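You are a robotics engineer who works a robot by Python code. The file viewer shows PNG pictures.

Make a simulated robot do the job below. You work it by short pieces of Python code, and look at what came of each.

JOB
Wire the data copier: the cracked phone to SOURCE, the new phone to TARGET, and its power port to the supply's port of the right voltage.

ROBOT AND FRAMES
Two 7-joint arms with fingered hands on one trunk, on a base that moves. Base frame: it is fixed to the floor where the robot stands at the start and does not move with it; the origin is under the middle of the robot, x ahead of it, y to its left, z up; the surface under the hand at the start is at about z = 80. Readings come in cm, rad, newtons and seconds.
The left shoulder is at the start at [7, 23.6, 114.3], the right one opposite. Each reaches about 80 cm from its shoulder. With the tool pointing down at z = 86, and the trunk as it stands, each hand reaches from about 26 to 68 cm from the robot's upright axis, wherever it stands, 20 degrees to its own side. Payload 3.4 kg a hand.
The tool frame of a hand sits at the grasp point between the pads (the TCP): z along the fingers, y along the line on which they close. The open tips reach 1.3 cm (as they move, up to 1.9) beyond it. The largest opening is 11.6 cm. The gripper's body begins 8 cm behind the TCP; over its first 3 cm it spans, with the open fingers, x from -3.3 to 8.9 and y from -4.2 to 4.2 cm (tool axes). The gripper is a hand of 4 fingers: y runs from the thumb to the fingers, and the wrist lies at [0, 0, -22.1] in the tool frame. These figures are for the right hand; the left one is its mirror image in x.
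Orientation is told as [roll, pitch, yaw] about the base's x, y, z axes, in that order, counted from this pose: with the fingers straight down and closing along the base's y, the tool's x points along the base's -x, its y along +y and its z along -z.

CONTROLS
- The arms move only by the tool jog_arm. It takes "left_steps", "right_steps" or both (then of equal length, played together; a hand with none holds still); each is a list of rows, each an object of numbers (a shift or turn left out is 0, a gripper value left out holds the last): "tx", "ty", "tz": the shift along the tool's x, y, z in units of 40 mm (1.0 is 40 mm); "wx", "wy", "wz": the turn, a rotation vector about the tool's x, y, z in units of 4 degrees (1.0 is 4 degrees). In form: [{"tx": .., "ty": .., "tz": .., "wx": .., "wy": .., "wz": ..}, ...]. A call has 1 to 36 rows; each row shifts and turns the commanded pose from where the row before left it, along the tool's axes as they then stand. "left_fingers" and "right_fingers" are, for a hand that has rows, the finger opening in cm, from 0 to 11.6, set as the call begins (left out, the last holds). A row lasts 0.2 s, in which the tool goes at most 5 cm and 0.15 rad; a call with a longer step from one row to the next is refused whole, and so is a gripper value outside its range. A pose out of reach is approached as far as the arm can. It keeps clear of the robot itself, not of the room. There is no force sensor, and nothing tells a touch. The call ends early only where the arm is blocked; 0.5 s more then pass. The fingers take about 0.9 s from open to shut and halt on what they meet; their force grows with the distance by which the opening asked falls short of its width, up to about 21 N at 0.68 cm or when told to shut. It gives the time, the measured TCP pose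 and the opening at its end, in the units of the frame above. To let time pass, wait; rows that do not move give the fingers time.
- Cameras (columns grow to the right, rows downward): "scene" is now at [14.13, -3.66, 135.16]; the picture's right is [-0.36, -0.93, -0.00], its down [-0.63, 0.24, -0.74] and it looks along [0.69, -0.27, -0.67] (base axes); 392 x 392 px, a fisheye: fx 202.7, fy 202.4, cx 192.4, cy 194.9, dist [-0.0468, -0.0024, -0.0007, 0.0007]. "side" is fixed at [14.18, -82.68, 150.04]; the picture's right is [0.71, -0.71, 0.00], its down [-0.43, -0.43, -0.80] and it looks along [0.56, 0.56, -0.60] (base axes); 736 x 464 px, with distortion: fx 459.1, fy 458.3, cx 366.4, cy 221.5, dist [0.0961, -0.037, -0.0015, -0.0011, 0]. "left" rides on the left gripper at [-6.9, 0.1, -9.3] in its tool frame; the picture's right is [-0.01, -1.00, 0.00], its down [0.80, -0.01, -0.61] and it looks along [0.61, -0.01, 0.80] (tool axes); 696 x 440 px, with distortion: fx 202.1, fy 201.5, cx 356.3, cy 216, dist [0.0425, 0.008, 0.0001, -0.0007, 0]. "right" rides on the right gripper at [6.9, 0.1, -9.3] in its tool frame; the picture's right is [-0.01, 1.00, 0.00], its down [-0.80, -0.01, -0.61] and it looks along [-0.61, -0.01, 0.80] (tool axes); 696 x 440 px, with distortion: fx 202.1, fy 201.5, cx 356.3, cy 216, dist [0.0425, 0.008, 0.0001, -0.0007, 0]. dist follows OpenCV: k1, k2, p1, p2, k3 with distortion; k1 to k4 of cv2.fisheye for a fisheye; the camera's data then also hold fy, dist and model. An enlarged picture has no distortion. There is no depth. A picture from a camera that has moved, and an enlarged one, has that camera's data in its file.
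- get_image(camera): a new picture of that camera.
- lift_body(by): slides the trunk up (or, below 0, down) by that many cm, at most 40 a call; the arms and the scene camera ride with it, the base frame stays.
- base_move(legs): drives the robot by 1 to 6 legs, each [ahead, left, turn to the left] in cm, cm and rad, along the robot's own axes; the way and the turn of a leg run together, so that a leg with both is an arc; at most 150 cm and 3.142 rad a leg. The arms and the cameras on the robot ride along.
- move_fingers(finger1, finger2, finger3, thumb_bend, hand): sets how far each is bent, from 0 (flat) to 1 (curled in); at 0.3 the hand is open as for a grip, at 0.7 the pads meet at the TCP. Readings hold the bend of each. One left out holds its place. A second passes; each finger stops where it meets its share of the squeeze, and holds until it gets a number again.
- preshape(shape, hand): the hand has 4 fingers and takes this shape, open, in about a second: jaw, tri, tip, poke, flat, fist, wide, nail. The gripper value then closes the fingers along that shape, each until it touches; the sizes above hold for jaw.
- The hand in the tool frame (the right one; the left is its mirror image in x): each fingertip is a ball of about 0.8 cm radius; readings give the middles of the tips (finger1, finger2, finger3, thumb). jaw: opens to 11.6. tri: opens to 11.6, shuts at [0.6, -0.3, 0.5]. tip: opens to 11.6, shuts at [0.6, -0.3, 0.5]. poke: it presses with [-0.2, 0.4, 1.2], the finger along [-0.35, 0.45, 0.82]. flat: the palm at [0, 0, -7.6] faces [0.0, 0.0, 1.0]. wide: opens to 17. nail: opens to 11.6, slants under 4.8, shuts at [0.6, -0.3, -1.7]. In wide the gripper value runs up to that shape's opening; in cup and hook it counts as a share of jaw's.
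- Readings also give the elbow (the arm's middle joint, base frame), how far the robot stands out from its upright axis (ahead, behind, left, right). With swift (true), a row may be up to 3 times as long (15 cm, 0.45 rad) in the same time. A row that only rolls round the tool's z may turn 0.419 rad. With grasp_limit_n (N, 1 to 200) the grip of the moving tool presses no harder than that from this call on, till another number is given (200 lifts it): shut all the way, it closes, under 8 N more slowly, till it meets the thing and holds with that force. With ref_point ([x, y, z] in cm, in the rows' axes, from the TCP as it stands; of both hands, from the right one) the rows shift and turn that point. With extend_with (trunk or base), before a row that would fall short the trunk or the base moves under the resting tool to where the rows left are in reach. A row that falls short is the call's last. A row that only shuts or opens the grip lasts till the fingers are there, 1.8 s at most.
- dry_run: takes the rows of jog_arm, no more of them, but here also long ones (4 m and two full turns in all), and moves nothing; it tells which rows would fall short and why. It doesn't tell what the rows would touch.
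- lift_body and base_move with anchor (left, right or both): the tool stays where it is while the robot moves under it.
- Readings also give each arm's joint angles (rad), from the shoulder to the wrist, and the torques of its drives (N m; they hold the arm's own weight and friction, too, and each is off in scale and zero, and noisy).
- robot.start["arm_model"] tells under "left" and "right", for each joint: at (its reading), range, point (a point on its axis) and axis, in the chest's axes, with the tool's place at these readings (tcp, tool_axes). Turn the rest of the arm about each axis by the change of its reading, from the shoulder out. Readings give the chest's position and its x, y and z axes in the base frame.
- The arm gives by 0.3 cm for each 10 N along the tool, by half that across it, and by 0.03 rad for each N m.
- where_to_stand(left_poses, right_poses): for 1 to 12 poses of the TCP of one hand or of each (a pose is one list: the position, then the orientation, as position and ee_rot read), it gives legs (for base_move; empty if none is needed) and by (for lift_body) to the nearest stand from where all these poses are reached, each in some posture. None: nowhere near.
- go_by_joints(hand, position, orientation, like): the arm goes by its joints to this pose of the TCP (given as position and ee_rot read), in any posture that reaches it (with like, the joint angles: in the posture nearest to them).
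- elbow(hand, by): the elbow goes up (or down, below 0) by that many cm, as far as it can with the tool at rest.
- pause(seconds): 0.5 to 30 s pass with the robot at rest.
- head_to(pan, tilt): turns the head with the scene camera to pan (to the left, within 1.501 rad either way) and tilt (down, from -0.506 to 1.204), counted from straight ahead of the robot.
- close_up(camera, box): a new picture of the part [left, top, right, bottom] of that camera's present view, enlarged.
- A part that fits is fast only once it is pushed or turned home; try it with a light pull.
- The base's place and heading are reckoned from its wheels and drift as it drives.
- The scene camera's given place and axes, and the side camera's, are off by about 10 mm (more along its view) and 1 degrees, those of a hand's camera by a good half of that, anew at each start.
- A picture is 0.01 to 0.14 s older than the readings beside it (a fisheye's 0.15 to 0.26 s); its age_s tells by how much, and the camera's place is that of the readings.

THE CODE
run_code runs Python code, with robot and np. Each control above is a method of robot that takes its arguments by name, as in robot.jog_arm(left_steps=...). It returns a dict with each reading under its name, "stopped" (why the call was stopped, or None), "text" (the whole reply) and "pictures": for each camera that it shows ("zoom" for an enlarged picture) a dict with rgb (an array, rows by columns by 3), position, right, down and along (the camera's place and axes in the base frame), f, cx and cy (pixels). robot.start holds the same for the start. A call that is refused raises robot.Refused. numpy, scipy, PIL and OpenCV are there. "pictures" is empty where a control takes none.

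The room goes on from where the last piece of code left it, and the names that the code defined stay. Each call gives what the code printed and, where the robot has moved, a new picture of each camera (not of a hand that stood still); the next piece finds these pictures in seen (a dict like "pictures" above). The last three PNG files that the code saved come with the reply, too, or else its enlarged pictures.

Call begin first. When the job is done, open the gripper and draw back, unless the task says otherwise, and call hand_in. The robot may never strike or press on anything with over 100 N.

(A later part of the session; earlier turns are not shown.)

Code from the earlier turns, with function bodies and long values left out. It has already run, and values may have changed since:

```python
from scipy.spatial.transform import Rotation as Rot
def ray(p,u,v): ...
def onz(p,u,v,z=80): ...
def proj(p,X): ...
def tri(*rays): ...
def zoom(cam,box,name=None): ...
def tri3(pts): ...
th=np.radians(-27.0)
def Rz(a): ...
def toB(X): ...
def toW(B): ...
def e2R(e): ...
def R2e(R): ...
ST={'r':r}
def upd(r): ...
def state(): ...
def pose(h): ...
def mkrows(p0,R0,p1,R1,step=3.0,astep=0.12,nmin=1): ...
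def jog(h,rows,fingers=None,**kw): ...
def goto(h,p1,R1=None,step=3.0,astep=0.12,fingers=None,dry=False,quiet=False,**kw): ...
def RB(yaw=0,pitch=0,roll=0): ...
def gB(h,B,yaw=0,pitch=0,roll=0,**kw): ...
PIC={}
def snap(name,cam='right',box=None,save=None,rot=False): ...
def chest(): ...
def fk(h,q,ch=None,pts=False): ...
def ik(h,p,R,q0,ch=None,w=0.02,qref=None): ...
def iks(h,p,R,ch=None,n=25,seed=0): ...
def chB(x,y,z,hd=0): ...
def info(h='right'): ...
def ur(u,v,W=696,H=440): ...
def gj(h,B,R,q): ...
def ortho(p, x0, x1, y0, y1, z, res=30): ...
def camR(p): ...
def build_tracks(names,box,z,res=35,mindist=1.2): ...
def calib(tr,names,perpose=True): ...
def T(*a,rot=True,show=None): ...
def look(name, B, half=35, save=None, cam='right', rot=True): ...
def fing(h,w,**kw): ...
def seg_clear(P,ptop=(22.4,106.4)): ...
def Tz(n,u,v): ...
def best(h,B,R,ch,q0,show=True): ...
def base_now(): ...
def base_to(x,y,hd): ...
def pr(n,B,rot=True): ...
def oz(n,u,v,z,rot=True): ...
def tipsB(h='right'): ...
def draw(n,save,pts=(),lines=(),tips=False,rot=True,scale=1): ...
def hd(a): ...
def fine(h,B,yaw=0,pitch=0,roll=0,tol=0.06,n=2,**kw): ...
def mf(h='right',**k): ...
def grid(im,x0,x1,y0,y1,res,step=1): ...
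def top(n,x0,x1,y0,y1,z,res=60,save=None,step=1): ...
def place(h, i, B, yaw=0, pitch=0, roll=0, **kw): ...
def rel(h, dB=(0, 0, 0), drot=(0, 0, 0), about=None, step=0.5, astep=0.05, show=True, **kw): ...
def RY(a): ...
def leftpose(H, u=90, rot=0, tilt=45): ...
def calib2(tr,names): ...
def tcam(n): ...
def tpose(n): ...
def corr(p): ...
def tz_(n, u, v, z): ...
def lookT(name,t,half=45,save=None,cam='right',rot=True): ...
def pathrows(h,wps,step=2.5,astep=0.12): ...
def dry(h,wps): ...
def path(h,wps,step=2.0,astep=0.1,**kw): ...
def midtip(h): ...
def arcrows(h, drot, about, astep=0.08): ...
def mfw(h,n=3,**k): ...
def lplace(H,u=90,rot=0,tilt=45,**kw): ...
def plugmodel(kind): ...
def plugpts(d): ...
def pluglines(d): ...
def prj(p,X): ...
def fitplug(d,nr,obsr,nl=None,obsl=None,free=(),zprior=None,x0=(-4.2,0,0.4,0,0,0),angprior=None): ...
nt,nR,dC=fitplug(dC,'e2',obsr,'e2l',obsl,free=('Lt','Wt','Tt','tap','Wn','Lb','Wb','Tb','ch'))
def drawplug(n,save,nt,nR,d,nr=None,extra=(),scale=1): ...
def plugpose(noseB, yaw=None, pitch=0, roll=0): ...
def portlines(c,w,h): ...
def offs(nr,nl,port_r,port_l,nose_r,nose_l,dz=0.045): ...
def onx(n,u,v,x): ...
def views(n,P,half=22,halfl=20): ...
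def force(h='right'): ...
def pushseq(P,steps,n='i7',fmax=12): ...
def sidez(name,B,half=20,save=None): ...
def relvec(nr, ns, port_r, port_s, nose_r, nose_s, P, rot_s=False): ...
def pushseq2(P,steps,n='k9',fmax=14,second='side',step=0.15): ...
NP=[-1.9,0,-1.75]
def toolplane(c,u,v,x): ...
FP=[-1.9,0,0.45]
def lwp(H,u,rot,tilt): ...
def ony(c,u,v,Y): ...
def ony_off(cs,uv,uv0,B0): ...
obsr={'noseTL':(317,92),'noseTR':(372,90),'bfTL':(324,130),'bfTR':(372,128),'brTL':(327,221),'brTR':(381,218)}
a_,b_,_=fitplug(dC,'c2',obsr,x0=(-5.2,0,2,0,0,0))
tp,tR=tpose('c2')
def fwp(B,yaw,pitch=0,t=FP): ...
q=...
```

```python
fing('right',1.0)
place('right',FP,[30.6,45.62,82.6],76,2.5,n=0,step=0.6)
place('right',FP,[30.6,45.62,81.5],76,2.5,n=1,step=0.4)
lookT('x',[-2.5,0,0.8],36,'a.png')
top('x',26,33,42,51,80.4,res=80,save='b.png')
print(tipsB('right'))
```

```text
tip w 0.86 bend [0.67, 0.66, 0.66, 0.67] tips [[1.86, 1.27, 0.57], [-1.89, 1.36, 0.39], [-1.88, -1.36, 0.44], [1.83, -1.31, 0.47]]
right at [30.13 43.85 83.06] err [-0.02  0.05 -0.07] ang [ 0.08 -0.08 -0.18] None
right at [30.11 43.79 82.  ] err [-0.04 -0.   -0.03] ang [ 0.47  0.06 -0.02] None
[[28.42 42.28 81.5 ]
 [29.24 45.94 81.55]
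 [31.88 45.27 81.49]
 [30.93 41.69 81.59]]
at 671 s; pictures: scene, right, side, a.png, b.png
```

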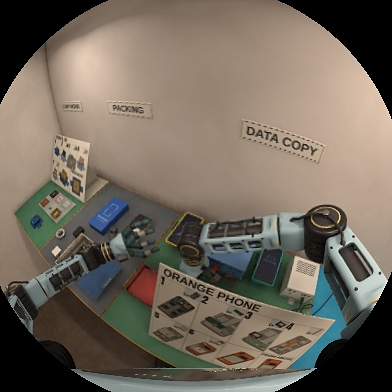

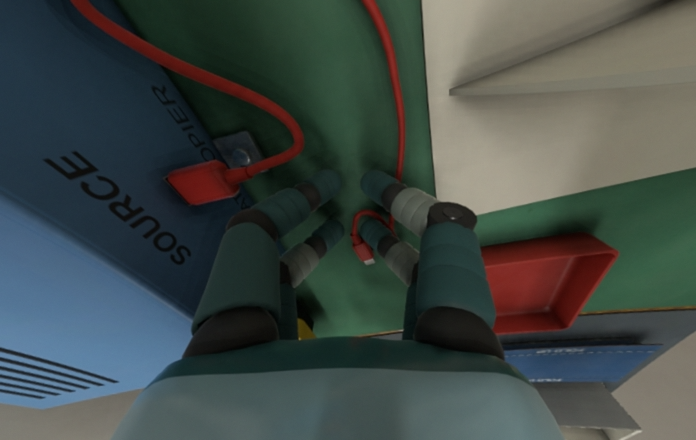

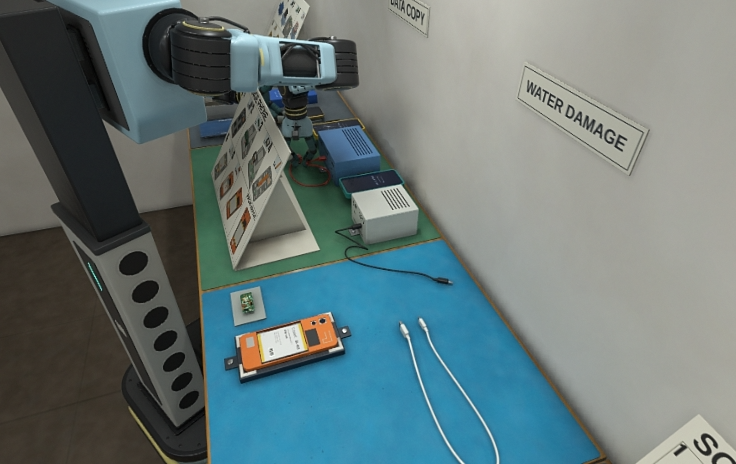

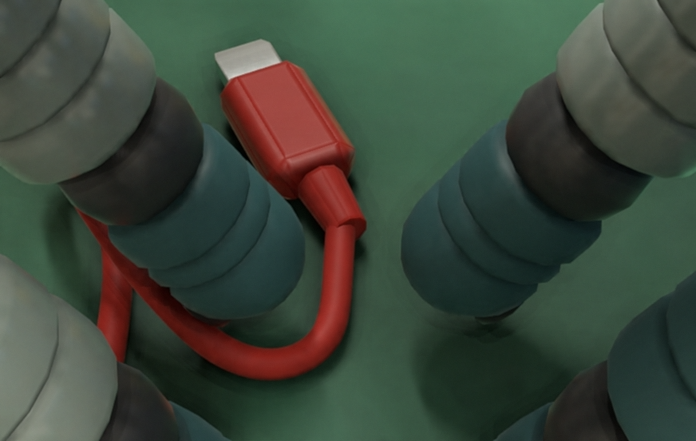

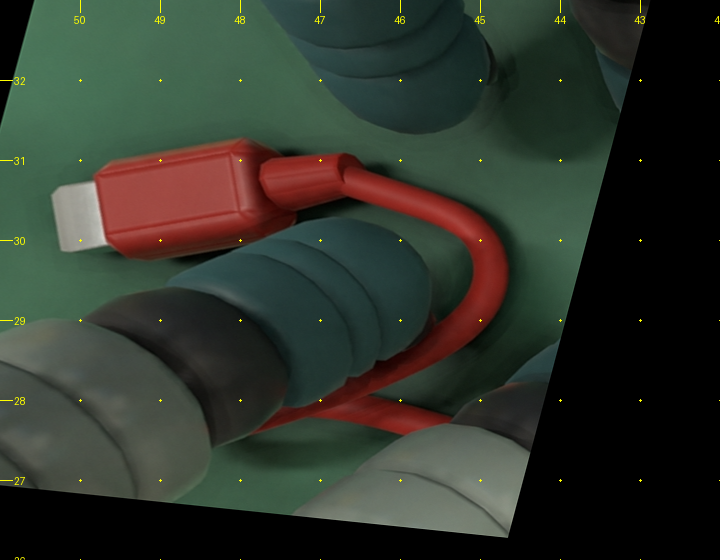

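```python
place('right',FP,[30.72,45.7,80.93],76,2.5,n=0,step=0.3)
print(tipsB('right'),force())
lookT('x',[-2.5,0,0.8],36,'a.png')
fing('right',0,grasp_limit_n=5)
print(tipsB('right'))
lookT('x',[-2.5,0,0.8],36,'b.png')
rel('right',[0,0.3,2.2],step=0.4)
print(ST['r']['right_fingertips'])
lookT('x',[-2.5,0,0.8],36,'c.png')
```

```text
right at [30.27 43.9  81.6 ] err [0.   0.02 0.14] ang [-0.28  0.6  -0.04] None
[[28.58 42.38 81.14]
 [29.4  46.04 81.13]
 [32.04 45.37 81.05]
 [31.09 41.78 81.21]] [-0.28 -0.48]
tip w 0.0 bend [0.69, 0.71, 0.68, 0.7] tips [[1.97, 0.77, 0.66], [-1.92, 0.37, 0.57], [-1.92, -0.98, 0.64], [1.89, -0.43, 0.67]]
[[29.16 42.04 81.07]
 [30.49 45.72 80.98]
 [31.8  45.38 80.91]
 [30.34 41.83 81.06]]
right [30.16 44.14 83.58] rpy [ 0.4   2.86 75.99] w 0.0
[[1.97, 0.77, 0.66], [-1.86, 0.32, 0.56], [-1.96, -0.85, 0.52], [1.98, -0.35, 0.58]]
at 676 s; pictures: scene, right, side, a.png, b.png, c.png
```

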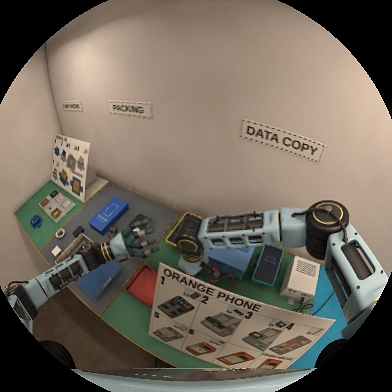

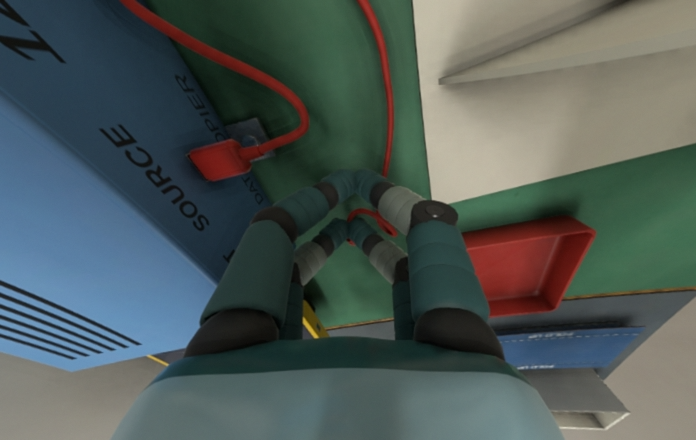

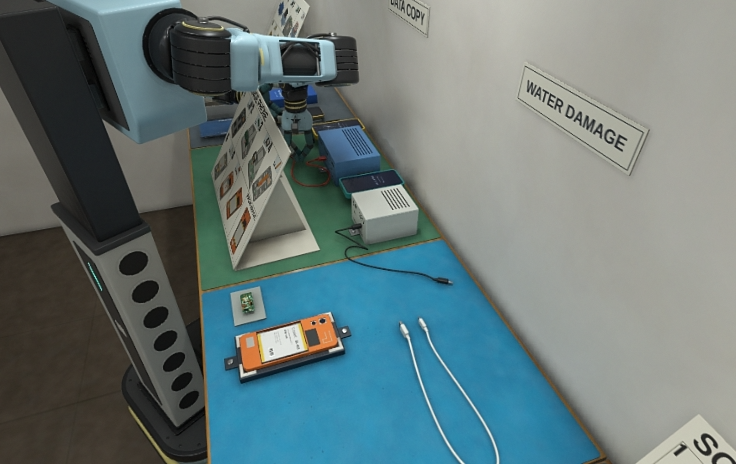

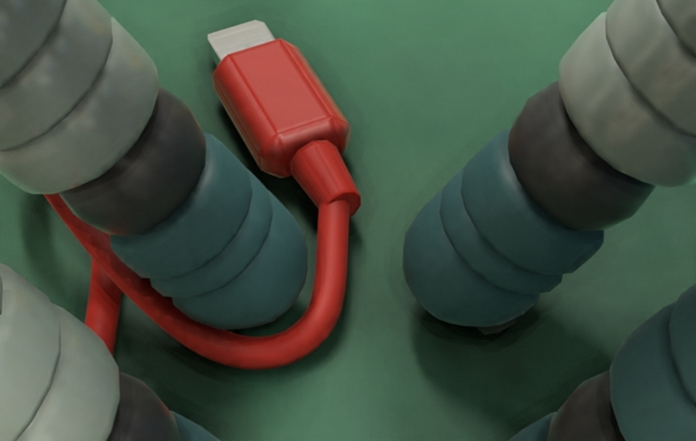

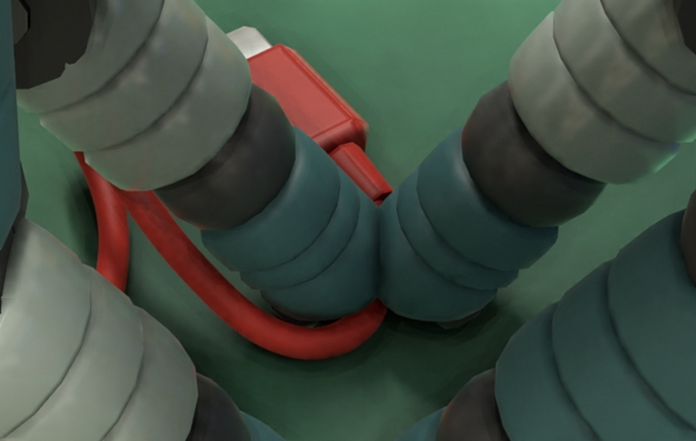

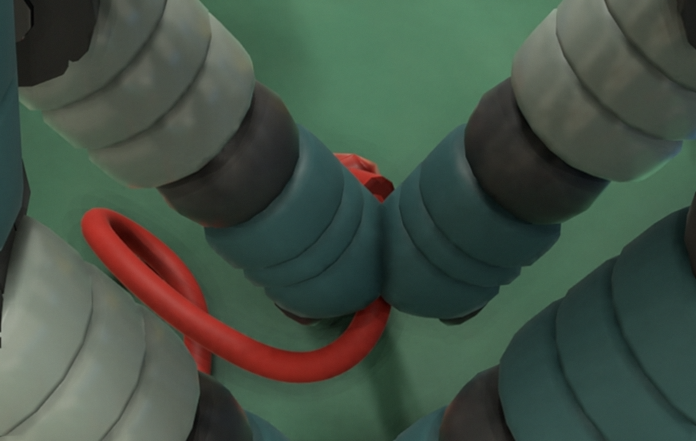

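```python
path('right',[fwp([30.8,47,87],70,2),fwp([31.3,50,93.5],60,0)],step=1.0,astep=0.06)
upd(robot.pause(seconds=0.6))
print(ST['r']['right_fingertips'])
lookT('h',[-2.5,0.5,1.5],40,'a.png')
look('hl',[31.3,51.5,92],36,'b.png',cam='left')
```

```text
right [30.61 48.28 93.96] rpy [-0.34 -0.11 60.  ] | []
q [1.518, 0.138, -1.77, 1.459, 1.532, -1.361, -0.787] elbow [ 34.95  18.49 122.86] chest [ -6.72  23.93 124.88] clear [14.  17.5]
[[1.97, 0.77, 0.66], [-1.86, 0.32, 0.56], [-1.96, -0.85, 0.52], [1.98, -0.35, 0.58]]
at 684 s; pictures: scene, right, side, a.png, b.png
```

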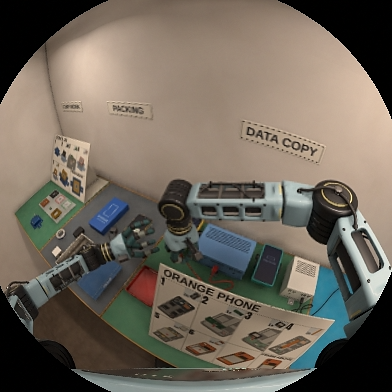

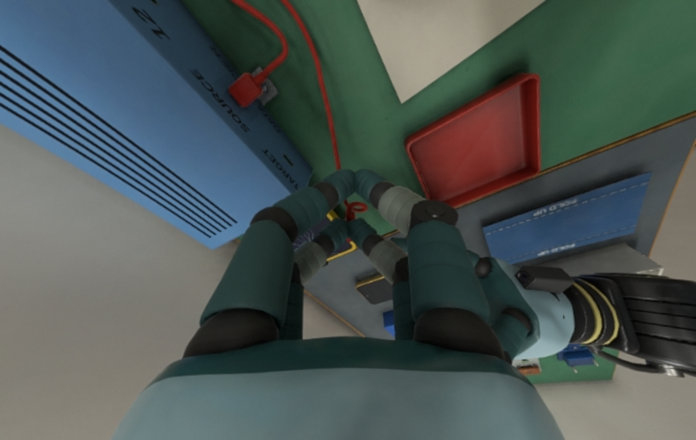

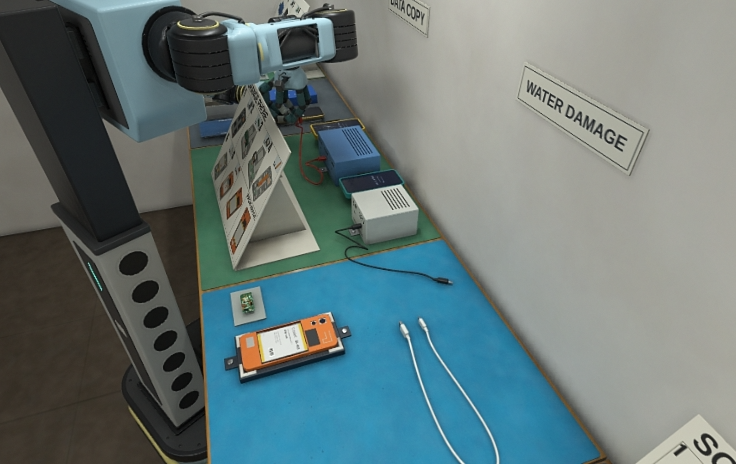

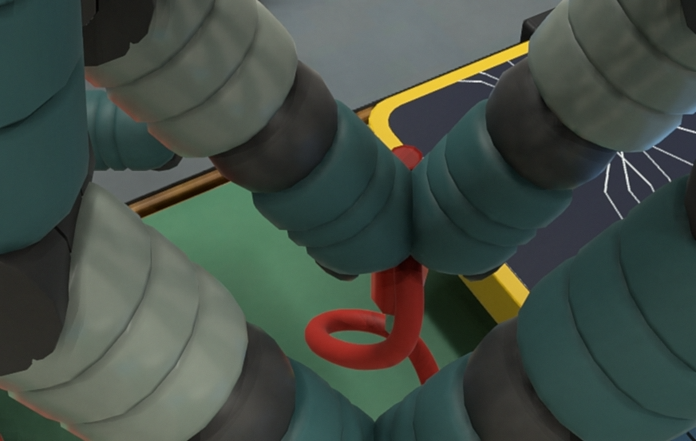

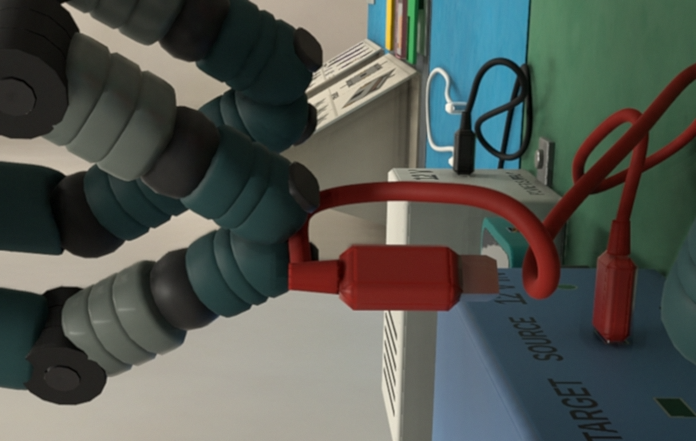

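```python
def leftpose2(H,u,droop,tilt):
    # horizontal left pose for a flat plug heading u, then turned so that the plug's nose droops by droop degrees
    R=Rot.from_rotvec(Rz(th)@hd(u+90)*np.radians(droop)).as_matrix()@leftpose(H,u,-90,tilt)[1]
    return toW(H)-R@np.array([1.9,0,0.45]),R
def lwp2(*a):
    p,R=leftpose2(*a);return (toB(p),R)
for u in (90,65,40):
    print('u',u); q=np.array(ST['r']['left_joint angles'])
    for dr in (0,20,40,60,75,90):
        p,R=leftpose2([31,56,98],u,dr,14); q,e=ik('left',p,R,q)
        P_=toB(fk('left',q,pts=True)[2])
        print(dr,q,round(e,2),'elbow',P_[3],'wrist',P_[5],'cam',toB(p+R@[-9.5,0,-10]))
dry('left',[lwp2([31,60,98],80,0,14),lwp2([31,60,98],80,45,14),lwp2([31,60,98],80,90,14)])
```

```text
u 90
0 [-0.08  0.8  -0.5   1.93 -0.14  0.2  -2.37] 0.0 elbow [-20.2   64.81 104.53] wrist [ 9.54 63.31 98.01] cam [23.62 69.59 98.  ]
20 [-0.1   0.72 -0.49  1.85 -0.    0.31 -2.23] 0.0 elbow [-19.95  63.21 103.21] wrist [ 9.54 62.87 95.51] cam [23.62 68.77 93.35]
40 [-0.11  0.65 -0.5   1.79  0.13  0.39 -2.09] 0.0 elbow [-19.66  61.59 102.07] wrist [ 9.54 61.6  93.31] cam [23.62 66.41 89.26]
60 [-0.14  0.59 -0.52  1.76  0.26  0.45 -1.94] 0.0 elbow [-19.46  59.88 101.07] wrist [ 9.54 59.66 91.67] cam [23.62 62.79 86.23]
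75 [-0.16  0.54 -0.52  1.75  0.36  0.47 -1.83] 0.0 elbow [-19.42  58.52 100.43] wrist [ 9.54 57.9  90.94] cam [23.62 59.52 84.87]
90 [-0.18  0.49 -0.52  1.76  0.46  0.47 -1.72] 0.0 elbow [-19.51  57.08  99.88] wrist [ 9.54 56.   90.69] cam [23.62 56.   84.41]
u 65
0 [ 0.46  0.94 -0.96  1.58 -0.18  0.7  -2.1 ] 0.0 elbow [-13.64  70.75 109.34] wrist [14.64 71.69 98.01] cam [30.05 71.44 98.  ]
20 [ 0.45  0.89 -0.98  1.51 -0.06  0.77 -1.9 ] 0.0 elbow [-13.17  70.07 108.35] wrist [14.46 71.3  95.5 ] cam [29.71 70.69 93.35]
40 [ 0.42  0.86 -1.    1.48  0.07  0.81 -1.71] 0.0 elbow [-13.07  69.38 107.46] wrist [13.92 70.15 93.3 ] cam [28.71 68.55 89.26]
60 [ 0.38  0.84 -1.02  1.49  0.21  0.81 -1.52] 0.0 elbow [-13.4   68.77 106.75] wrist [13.1  68.38 91.67] cam [27.18 65.28 86.23]
75 [ 0.35  0.84 -1.02  1.52  0.32  0.79 -1.38] 0.0 elbow [-13.89  68.4  106.37] wrist [12.35 66.79 90.94] cam [25.8  62.31 84.87]
90 [ 0.31  0.84 -1.03  1.57  0.43  0.75 -1.25] 0.0 elbow [-14.55  68.12 106.15] wrist [11.55 65.07 90.69] cam [24.31 59.12 84.41]
u 40
0 [ 0.8   0.68 -1.12  1.05 -0.38  1.31 -1.93] 0.0 elbow [ -4.35  69.64 109.65] wrist [22.81 77.14 98.  ] cam [36.67 70.39 98.  ]
20 [ 0.78  0.64 -1.15  0.97 -0.28  1.36 -1.68] 0.0 elbow [ -3.71  68.86 108.93] wrist [22.47 76.85 95.5 ] cam [36.04 69.86 93.35]
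40 [ 0.75  0.63 -1.18  0.95 -0.18  1.37 -1.41] 0.0 elbow [ -3.97  68.42 108.23] wrist [21.5  76.04 93.3 ] cam [34.23 68.35 89.26]
60 [ 0.71  0.66 -1.21  1.   -0.08  1.32 -1.15] 0.0 elbow [ -5.11  68.44 107.75] wrist [20.01 74.79 91.67] cam [31.46 66.02 86.23]
75 [ 0.68  0.69 -1.23  1.08  0.01  1.26 -0.95] 0.0 elbow [ -6.37  68.75 107.64] wrist [18.66 73.65 90.94] cam [28.95 63.92 84.87]
90 [ 0.65  0.75 -1.26  1.18  0.09  1.17 -0.76] 0.0 elbow [ -7.8   69.25 107.83] wrist [17.21 72.44 90.69] cam [26.26 61.65 84.41]
every row is in reach
at 686 s; pictures: scene, side
```

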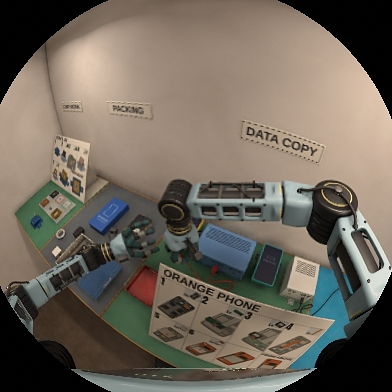

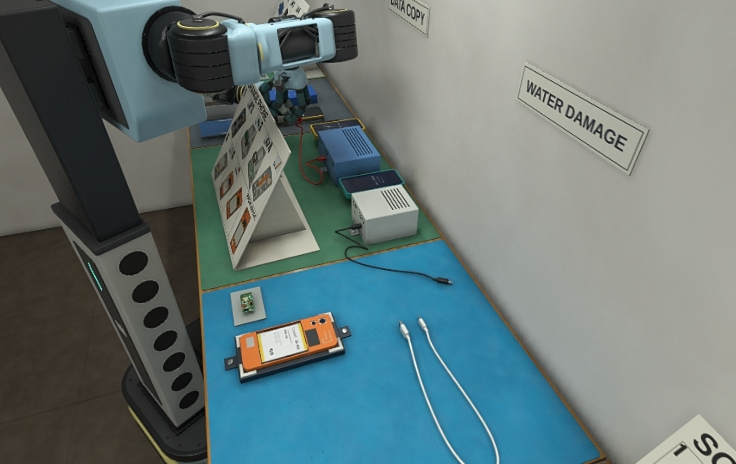

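```python
H0=np.array([31.0,55.5,100.5]); st=6*hd(130)
lw=[lwp([29,63,97],80,-90,20),lwp2([27.5,63,101],60,30,14),lwp2([27,62,101],45,65,14),lwp2(H0+st,40,90,14)]
rw=[fwp([31.5,51,99],85,0),fwp([31.5,54.9,103.7],130,0)]
dry('left',lw);dry('right',rw)
path('left',lw,step=2.0,astep=0.1)
mf('left',finger1=0.47,thumb_bend=0.47,finger2=0.61,finger3=0.61)
path('right',rw,step=1.0,astep=0.06)
upd(robot.pause(seconds=1.0))
print(ST['r']['right_fingertips'],midtip('right'),midtip('left'))
lookT('h',[-2.5,0,2],36,'a.png')
look('hl',H0+[0,0,0.5],30,'b.png',cam='left')
```

```text
every row is in reach
every row is in reach
left [27.2  60.04 98.49] rpy [-179.68   76.09  -49.78] | []
q [0.614, 0.934, -1.204, 1.312, 0.103, 1.22, -0.721] elbow [-11.96  71.28 109.94] chest [ -6.72  24.07 124.6 ] clear [31.  35.8]
[0.47, 0.6, 0.61, 0.47] [[-1.91, 4.17, 0.48], [1.85, 2.17, 0.54], [1.85, -2.1, 0.48], [-1.9, -4.24, 0.54]]
right [ 32.47  53.47 104.37] rpy [ -0.06  -0.23 129.96] | []
q [1.663, -0.028, -1.625, 1.148, 1.679, -1.55, -2.168] elbow [ 32.35  22.6  126.6 ] chest [ -6.76  24.15 124.37] clear [23.1 19.2]
[[1.91, 0.62, 0.63], [-1.86, 0.61, 0.5], [-1.89, -0.74, 0.63], [1.86, -0.53, 0.53]] [ 31.32  54.95 103.8 ] [ 27.21  60.   100.42]
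at 704 s; pictures: scene, right, left, side, a.png, b.png
```

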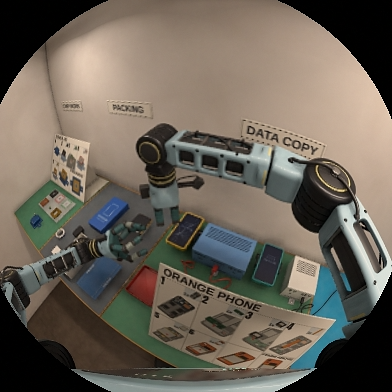

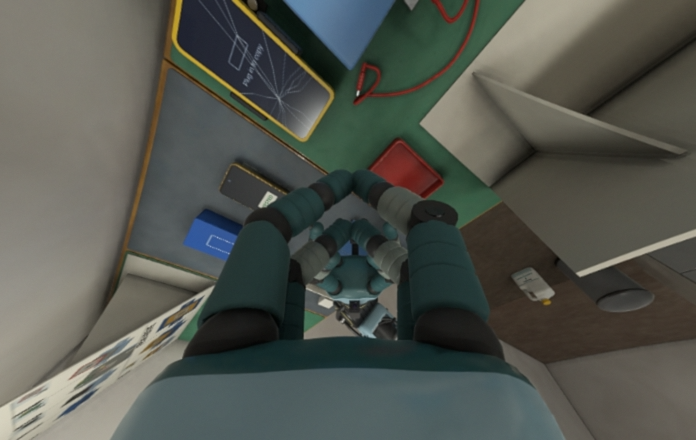

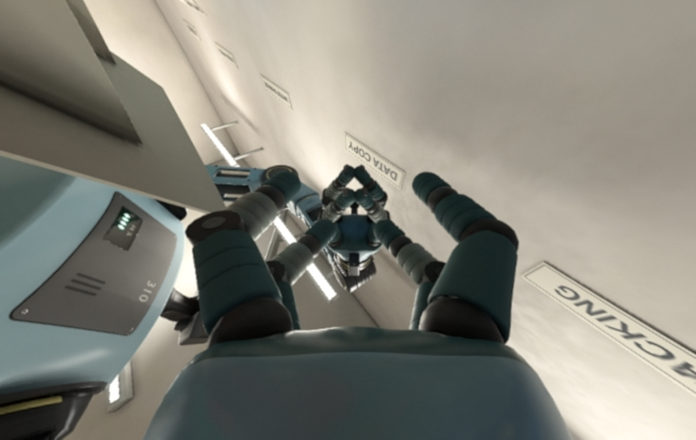

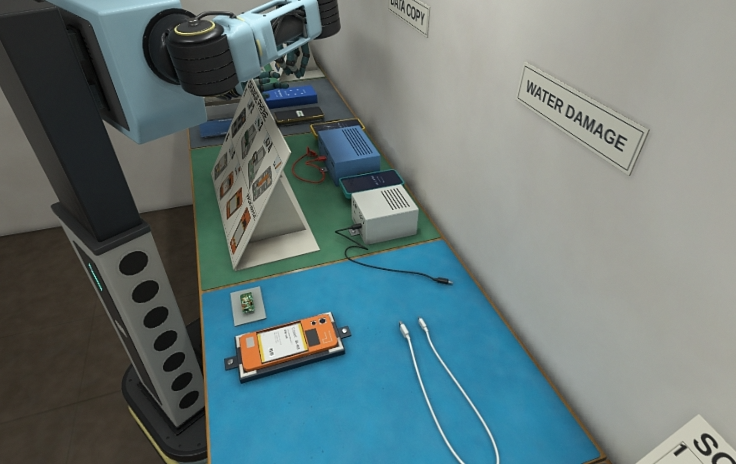

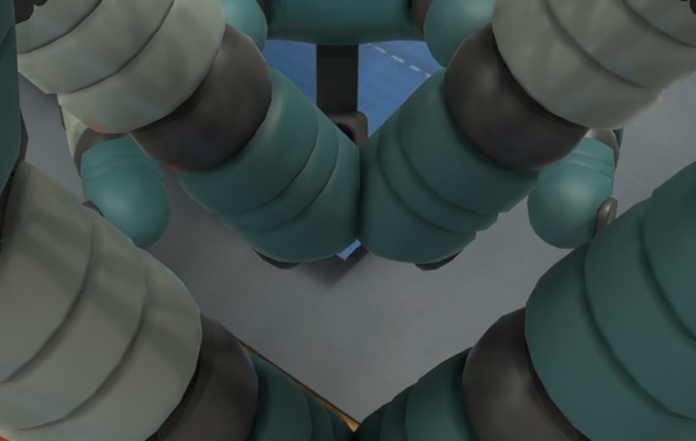

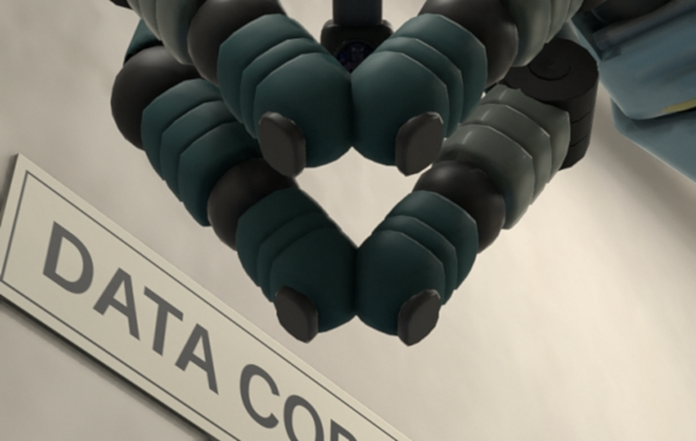

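```python
look('d1',[32.5,48,80.5],30,'a.png')
top('d1',26,37,40,54,80.5,res=60,save='b.png')
sidez('s',[32,45,81],20,'c.png')
```

```text
at 707 s; pictures: a.png, b.png, c.png
```

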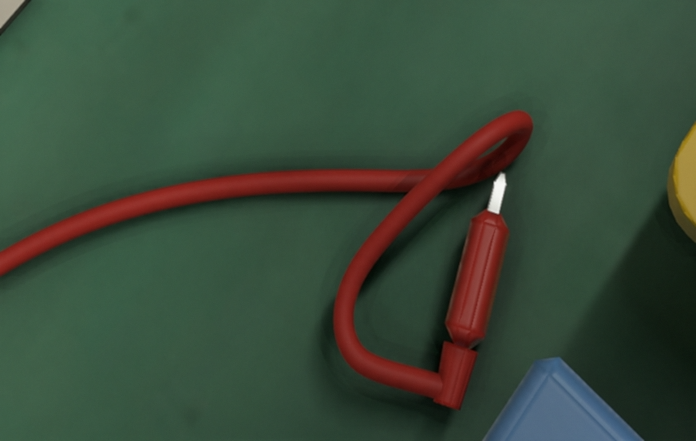

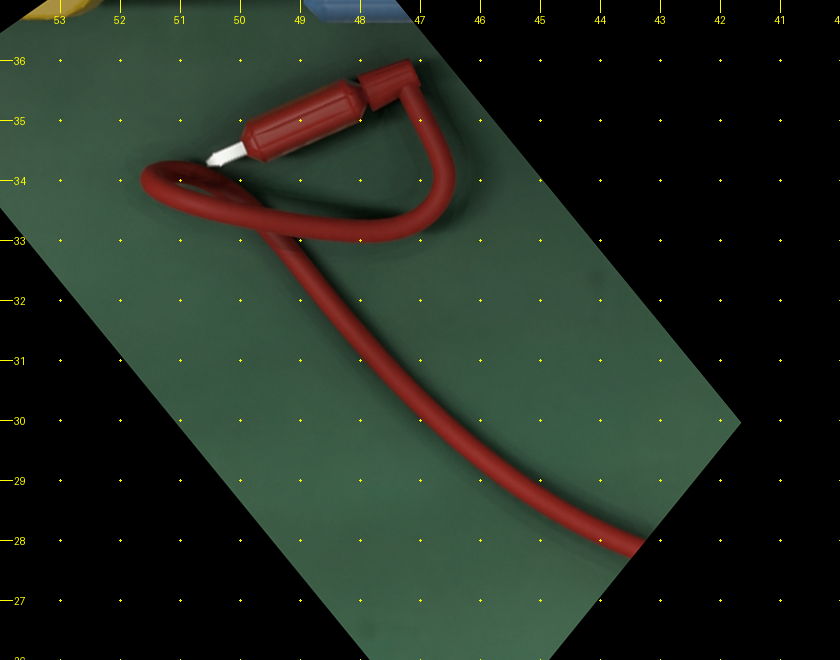

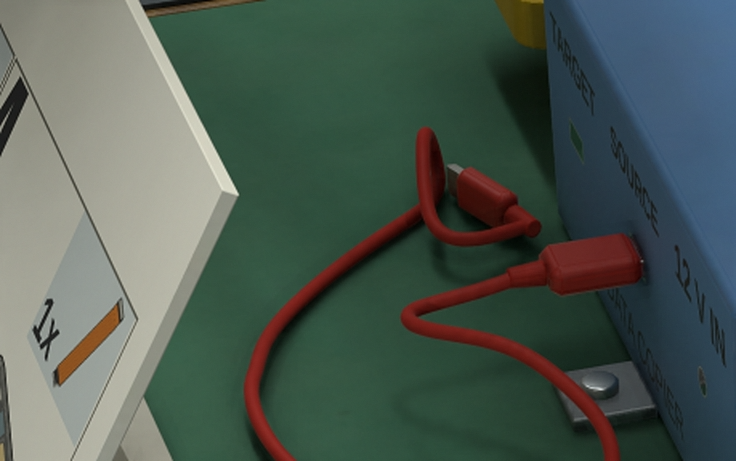

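```python
fing('right',1.2)
path('right',[fwp([33,50,97],80,0),fwp([34.3,47.5,91],30,2),fwp([33.8,46.6,87],8,3)],step=2.0,astep=0.1)
look('d2',[34.3,48.5,80.8],42,'a.png')
look('d2l',[34.3,48.5,80.8],20,'b.png',cam='left')
sidez('s',[34,47,81],12,'c.png')
```

```text
tip w 0.96 bend [0.66, 0.66, 0.66, 0.67] tips [[1.89, 1.46, 0.48], [-1.82, 1.39, 0.49], [-1.83, -1.35, 0.53], [1.94, -1.29, 0.49]]
right [31.99 46.34 87.48] rpy [0.11 3.21 8.04] | []
q [1.407, 0.182, -1.826, 1.389, 1.511, -1.26, 0.017] elbow [ 35.05  17.52 119.3 ] chest [ -6.61  24.1  124.44] clear [13.  15.4]
at 715 s; pictures: scene, right, side, a.png, b.png, c.png
```

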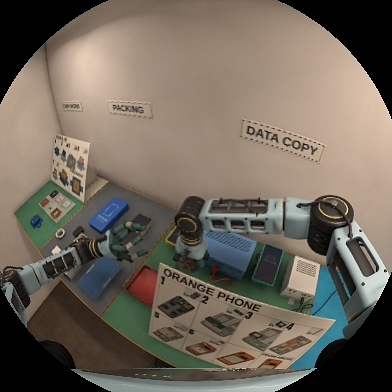

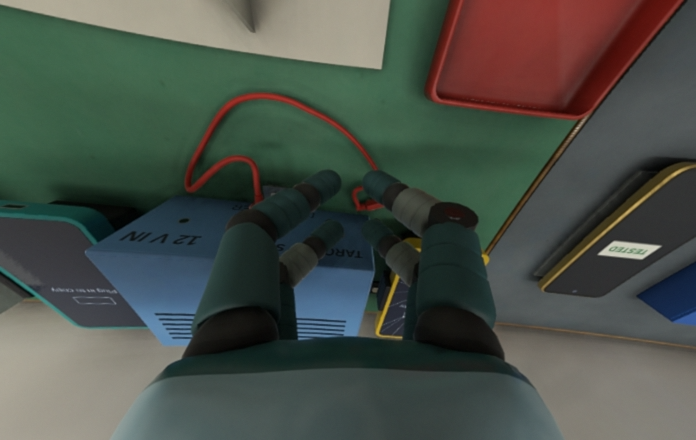

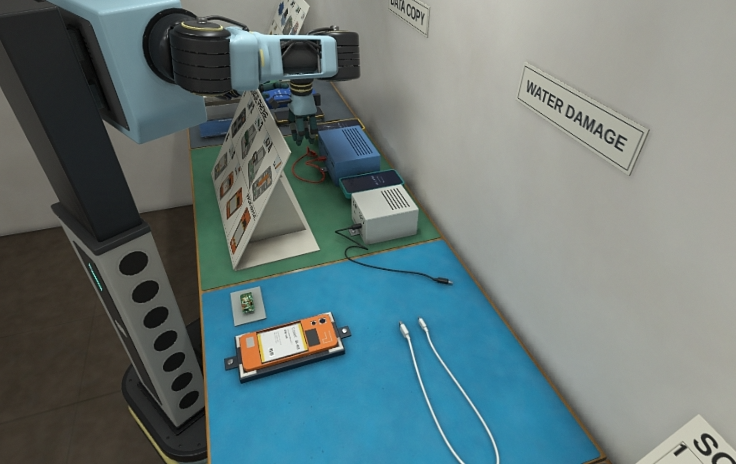

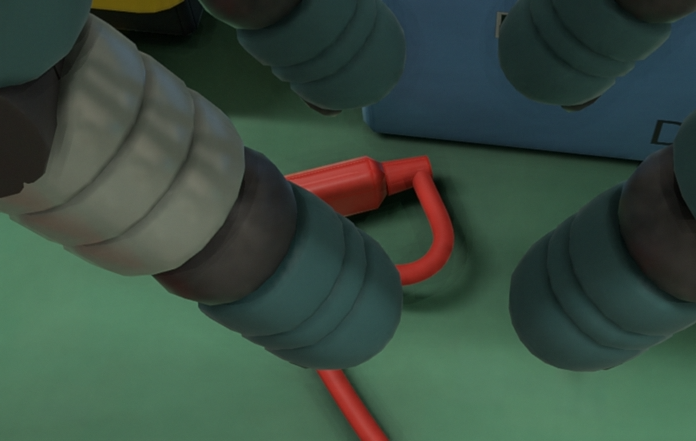

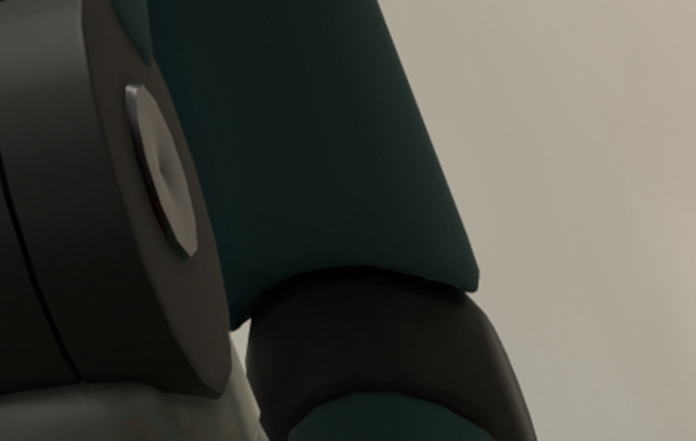

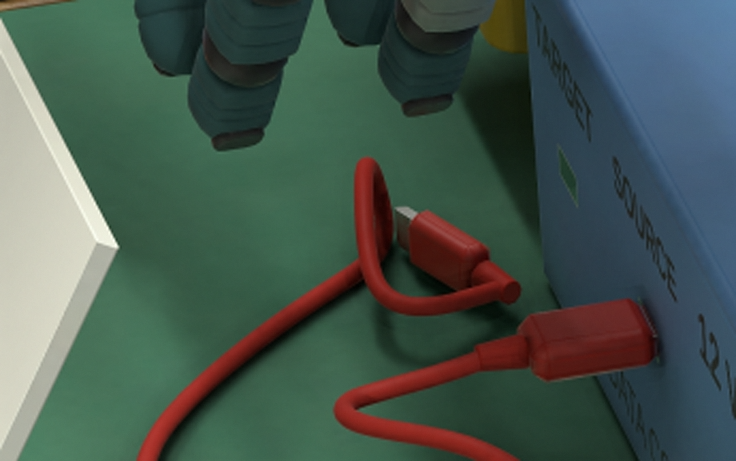

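```python
def dens(pl,n=60):
    pl=np.array(pl,float);s=np.r_[0,np.cumsum(np.linalg.norm(np.diff(pl,axis=0),axis=1))];t=np.linspace(0,s[-1],n)
    return np.c_[np.interp(t,s,pl[:,0]),np.interp(t,s,pl[:,1])]
def rayn(n,uv):
    p=corr(PIC[n]);H,W=p['rgb'].shape[:2];return ray(p,*ur(uv[0],uv[1],W,H))
def curve3(n1,pts,n2,pl):
    R2=[rayn(n2,uv) for uv in dens(pl)]
    for uv in pts:
        r1=rayn(n1,uv);best=min((tri(r1,r2) for r2 in R2),key=lambda a:np.sum(a[1]))
        print(uv,toB(best[0]),np.round(best[1],2))
pl1=[(445,386),(410,379),(378,369),(355,355),(345,330),(345,300),(355,270),(378,238),(410,203),(450,165),(490,133),(515,121)]
curve3('d2',[(421,180),(433,205),(442,228),(442,250),(428,268),(405,275)],'d1',pl1)
T(('d1',463,336),('d2',372,160),show='body rear top')
top('d2',30,37,43,52,80.7,res=80,save='b.png')
```

```text
(421, 180) [35.6  47.29 80.36] [0.01 0.01]
(433, 205) [35.06 46.98 80.39] [0.01 0.01]
(442, 228) [34.6  46.76 80.36] [0. 0.]
(442, 250) [33.86 46.67 80.91] [0. 0.]
(428, 268) [35.23 47.13 77.36] [0. 0.]
(405, 275) [33.29 47.26 80.9 ] [0. 0.]
body rear top [35.4  48.11 81.23] [0.06 0.06]
at 715 s; pictures: b.png
```

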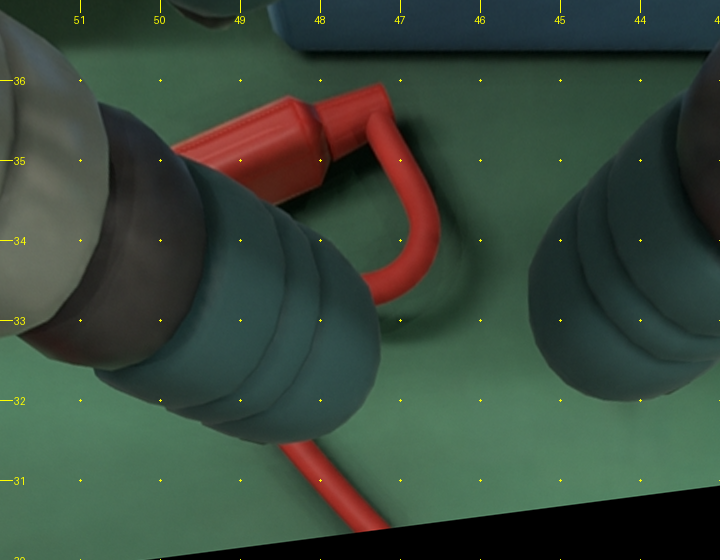

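```python
fing('right',0.8)
G=np.array([33.85,46.62,0])
place('right',FP,G+[0,0,84],-8,6,n=0,step=0.8)
place('right',FP,G+[0,0,82.0],-8,6,n=1,step=0.5)
lookT('x',[-2.3,0.3,1.0],40,'a.png')
sidez('s',[34,47,82],14,'c.png')
print(tipsB('right'))
```

```text
tip w 0.79 bend [0.67, 0.67, 0.67, 0.67] tips [[1.84, 1.22, 0.58], [-1.88, 1.16, 0.52], [-1.92, -1.23, 0.36], [1.93, -1.27, 0.49]]
right at [32.06 46.97 84.56] err [ 0.04  0.09 -0.09] ang [-0.03 -0.21 -0.01] None
right at [32.05 46.97 82.74] err [0.02 0.09 0.09] ang [0.27 0.27 0.03] None
[[30.34 48.44 82.37]
 [34.   47.87 82.02]
 [33.73 45.58 82.07]
 [29.92 45.99 82.46]]
at 719 s; pictures: scene, right, side, a.png, c.png
```

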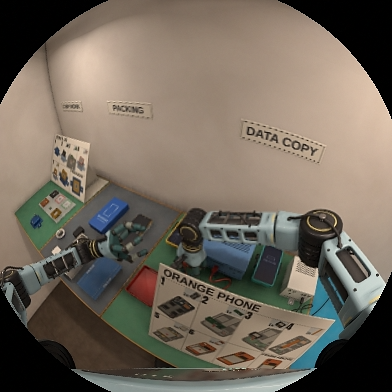

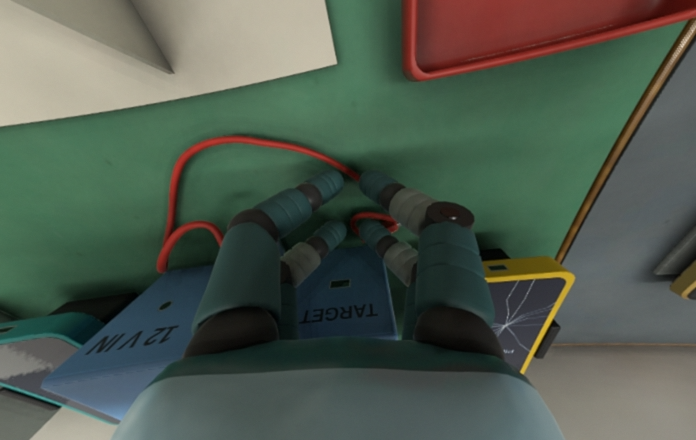

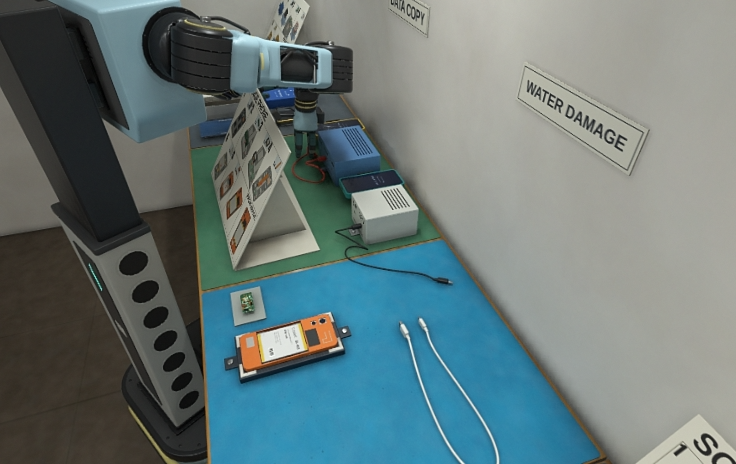

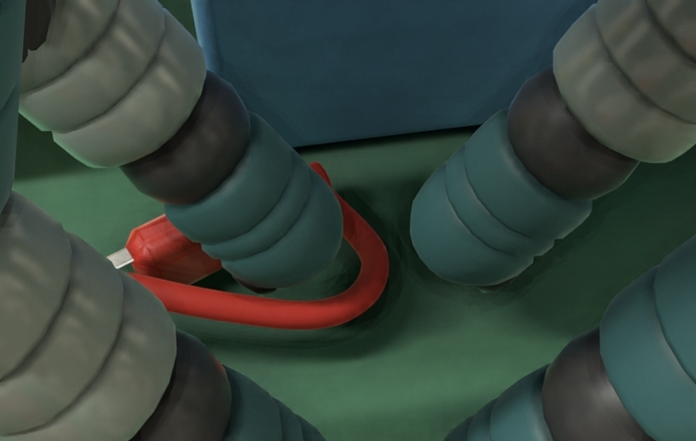

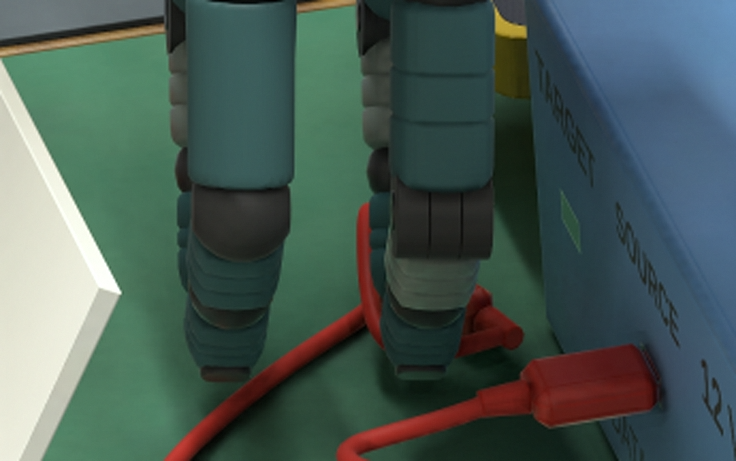

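```python
place('right',FP,[33.95,46.55,80.93],-8,6,n=0,step=0.25)
print(tipsB('right'),force())
lookT('x',[-2.3,0.3,0.6],36,'a.png')
sidez('s',[34,47,81.5],12,'c.png')
```

```text
right at [32.07 46.73 81.57] err [-0.06 -0.07 -0.01] ang [-0.02 -0.56 -0.36] None
[[30.38 48.21 81.17]
 [34.04 47.62 80.88]
 [33.75 45.32 80.93]
 [29.94 45.76 81.26]] [-0.47 -0.16]
at 720 s; pictures: scene, right, side, a.png, c.png
```

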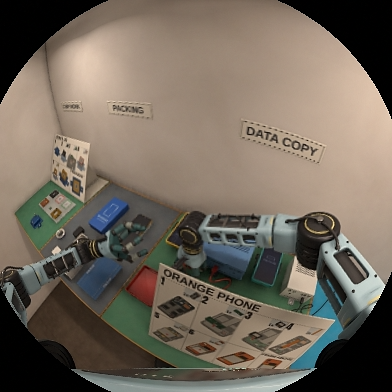

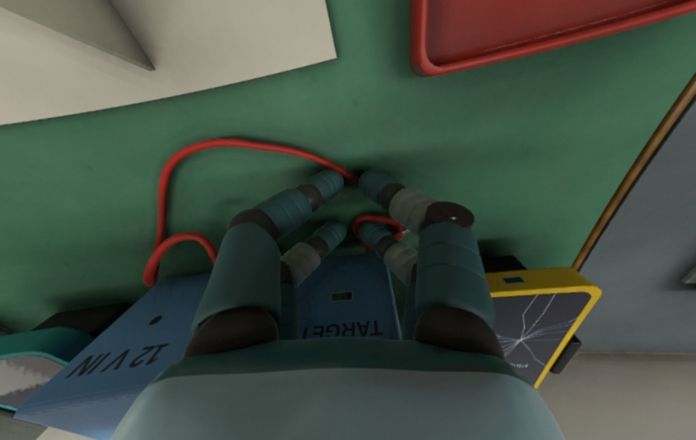

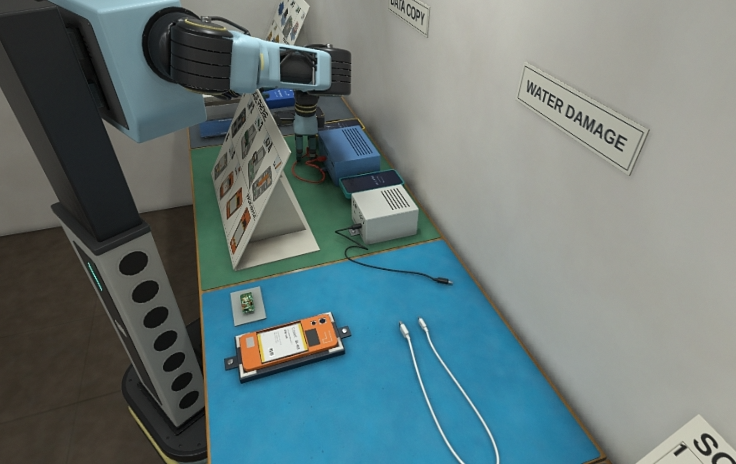

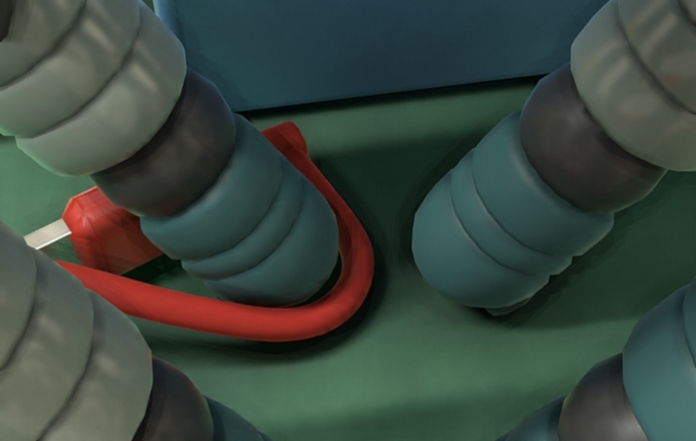

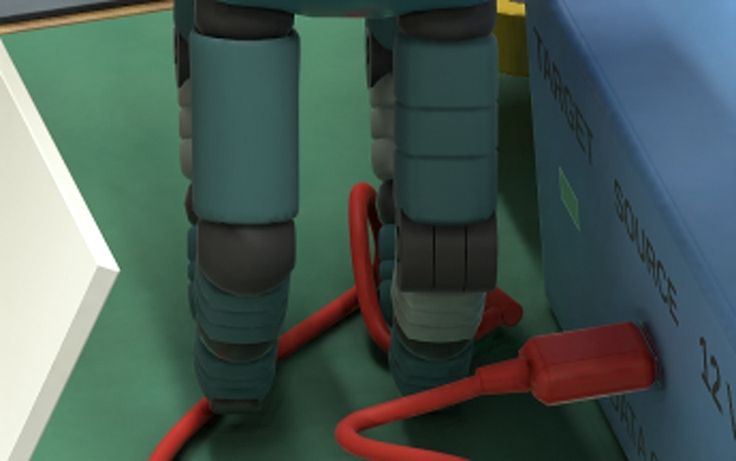

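```python
rel('right',[-0.18,0.12,0],step=0.15)
mfw('right',finger2=0.76,finger3=0.76)
lookT('x',[-2.3,0.3,0.6],36,'a.png')
rel('right',[-1.5,0.5,0.9],step=0.3)
rel('right',[-1.8,1.2,0.0],step=0.4)
print(ST['r']['right_fingertips'])
lookT('x',[-2.3,0.8,1.0],45,'b.png')
sidez('s',[31,48,81.5],14,'c.png')
```

```text
right [31.94 46.89 81.55] rpy [ 0.06  5.44 -8.35] w 0.74
[0.67, 0.7, 0.7, 0.68] [[1.84, 1.22, 0.58], [-1.93, 0.79, 0.3], [-1.93, -0.82, 0.28], [1.93, -1.27, 0.49]]
right [30.43 47.49 82.39] rpy [ 0.06  5.56 -8.35] w 0.96
right [28.83 48.61 82.48] rpy [-0.06  5.56 -8.35] w 0.96
[[1.84, 1.22, 0.58], [-1.93, 0.79, 0.3], [-1.93, -0.82, 0.28], [1.93, -1.27, 0.49]]
at 726 s; pictures: scene, right, side, a.png, b.png, c.png
```

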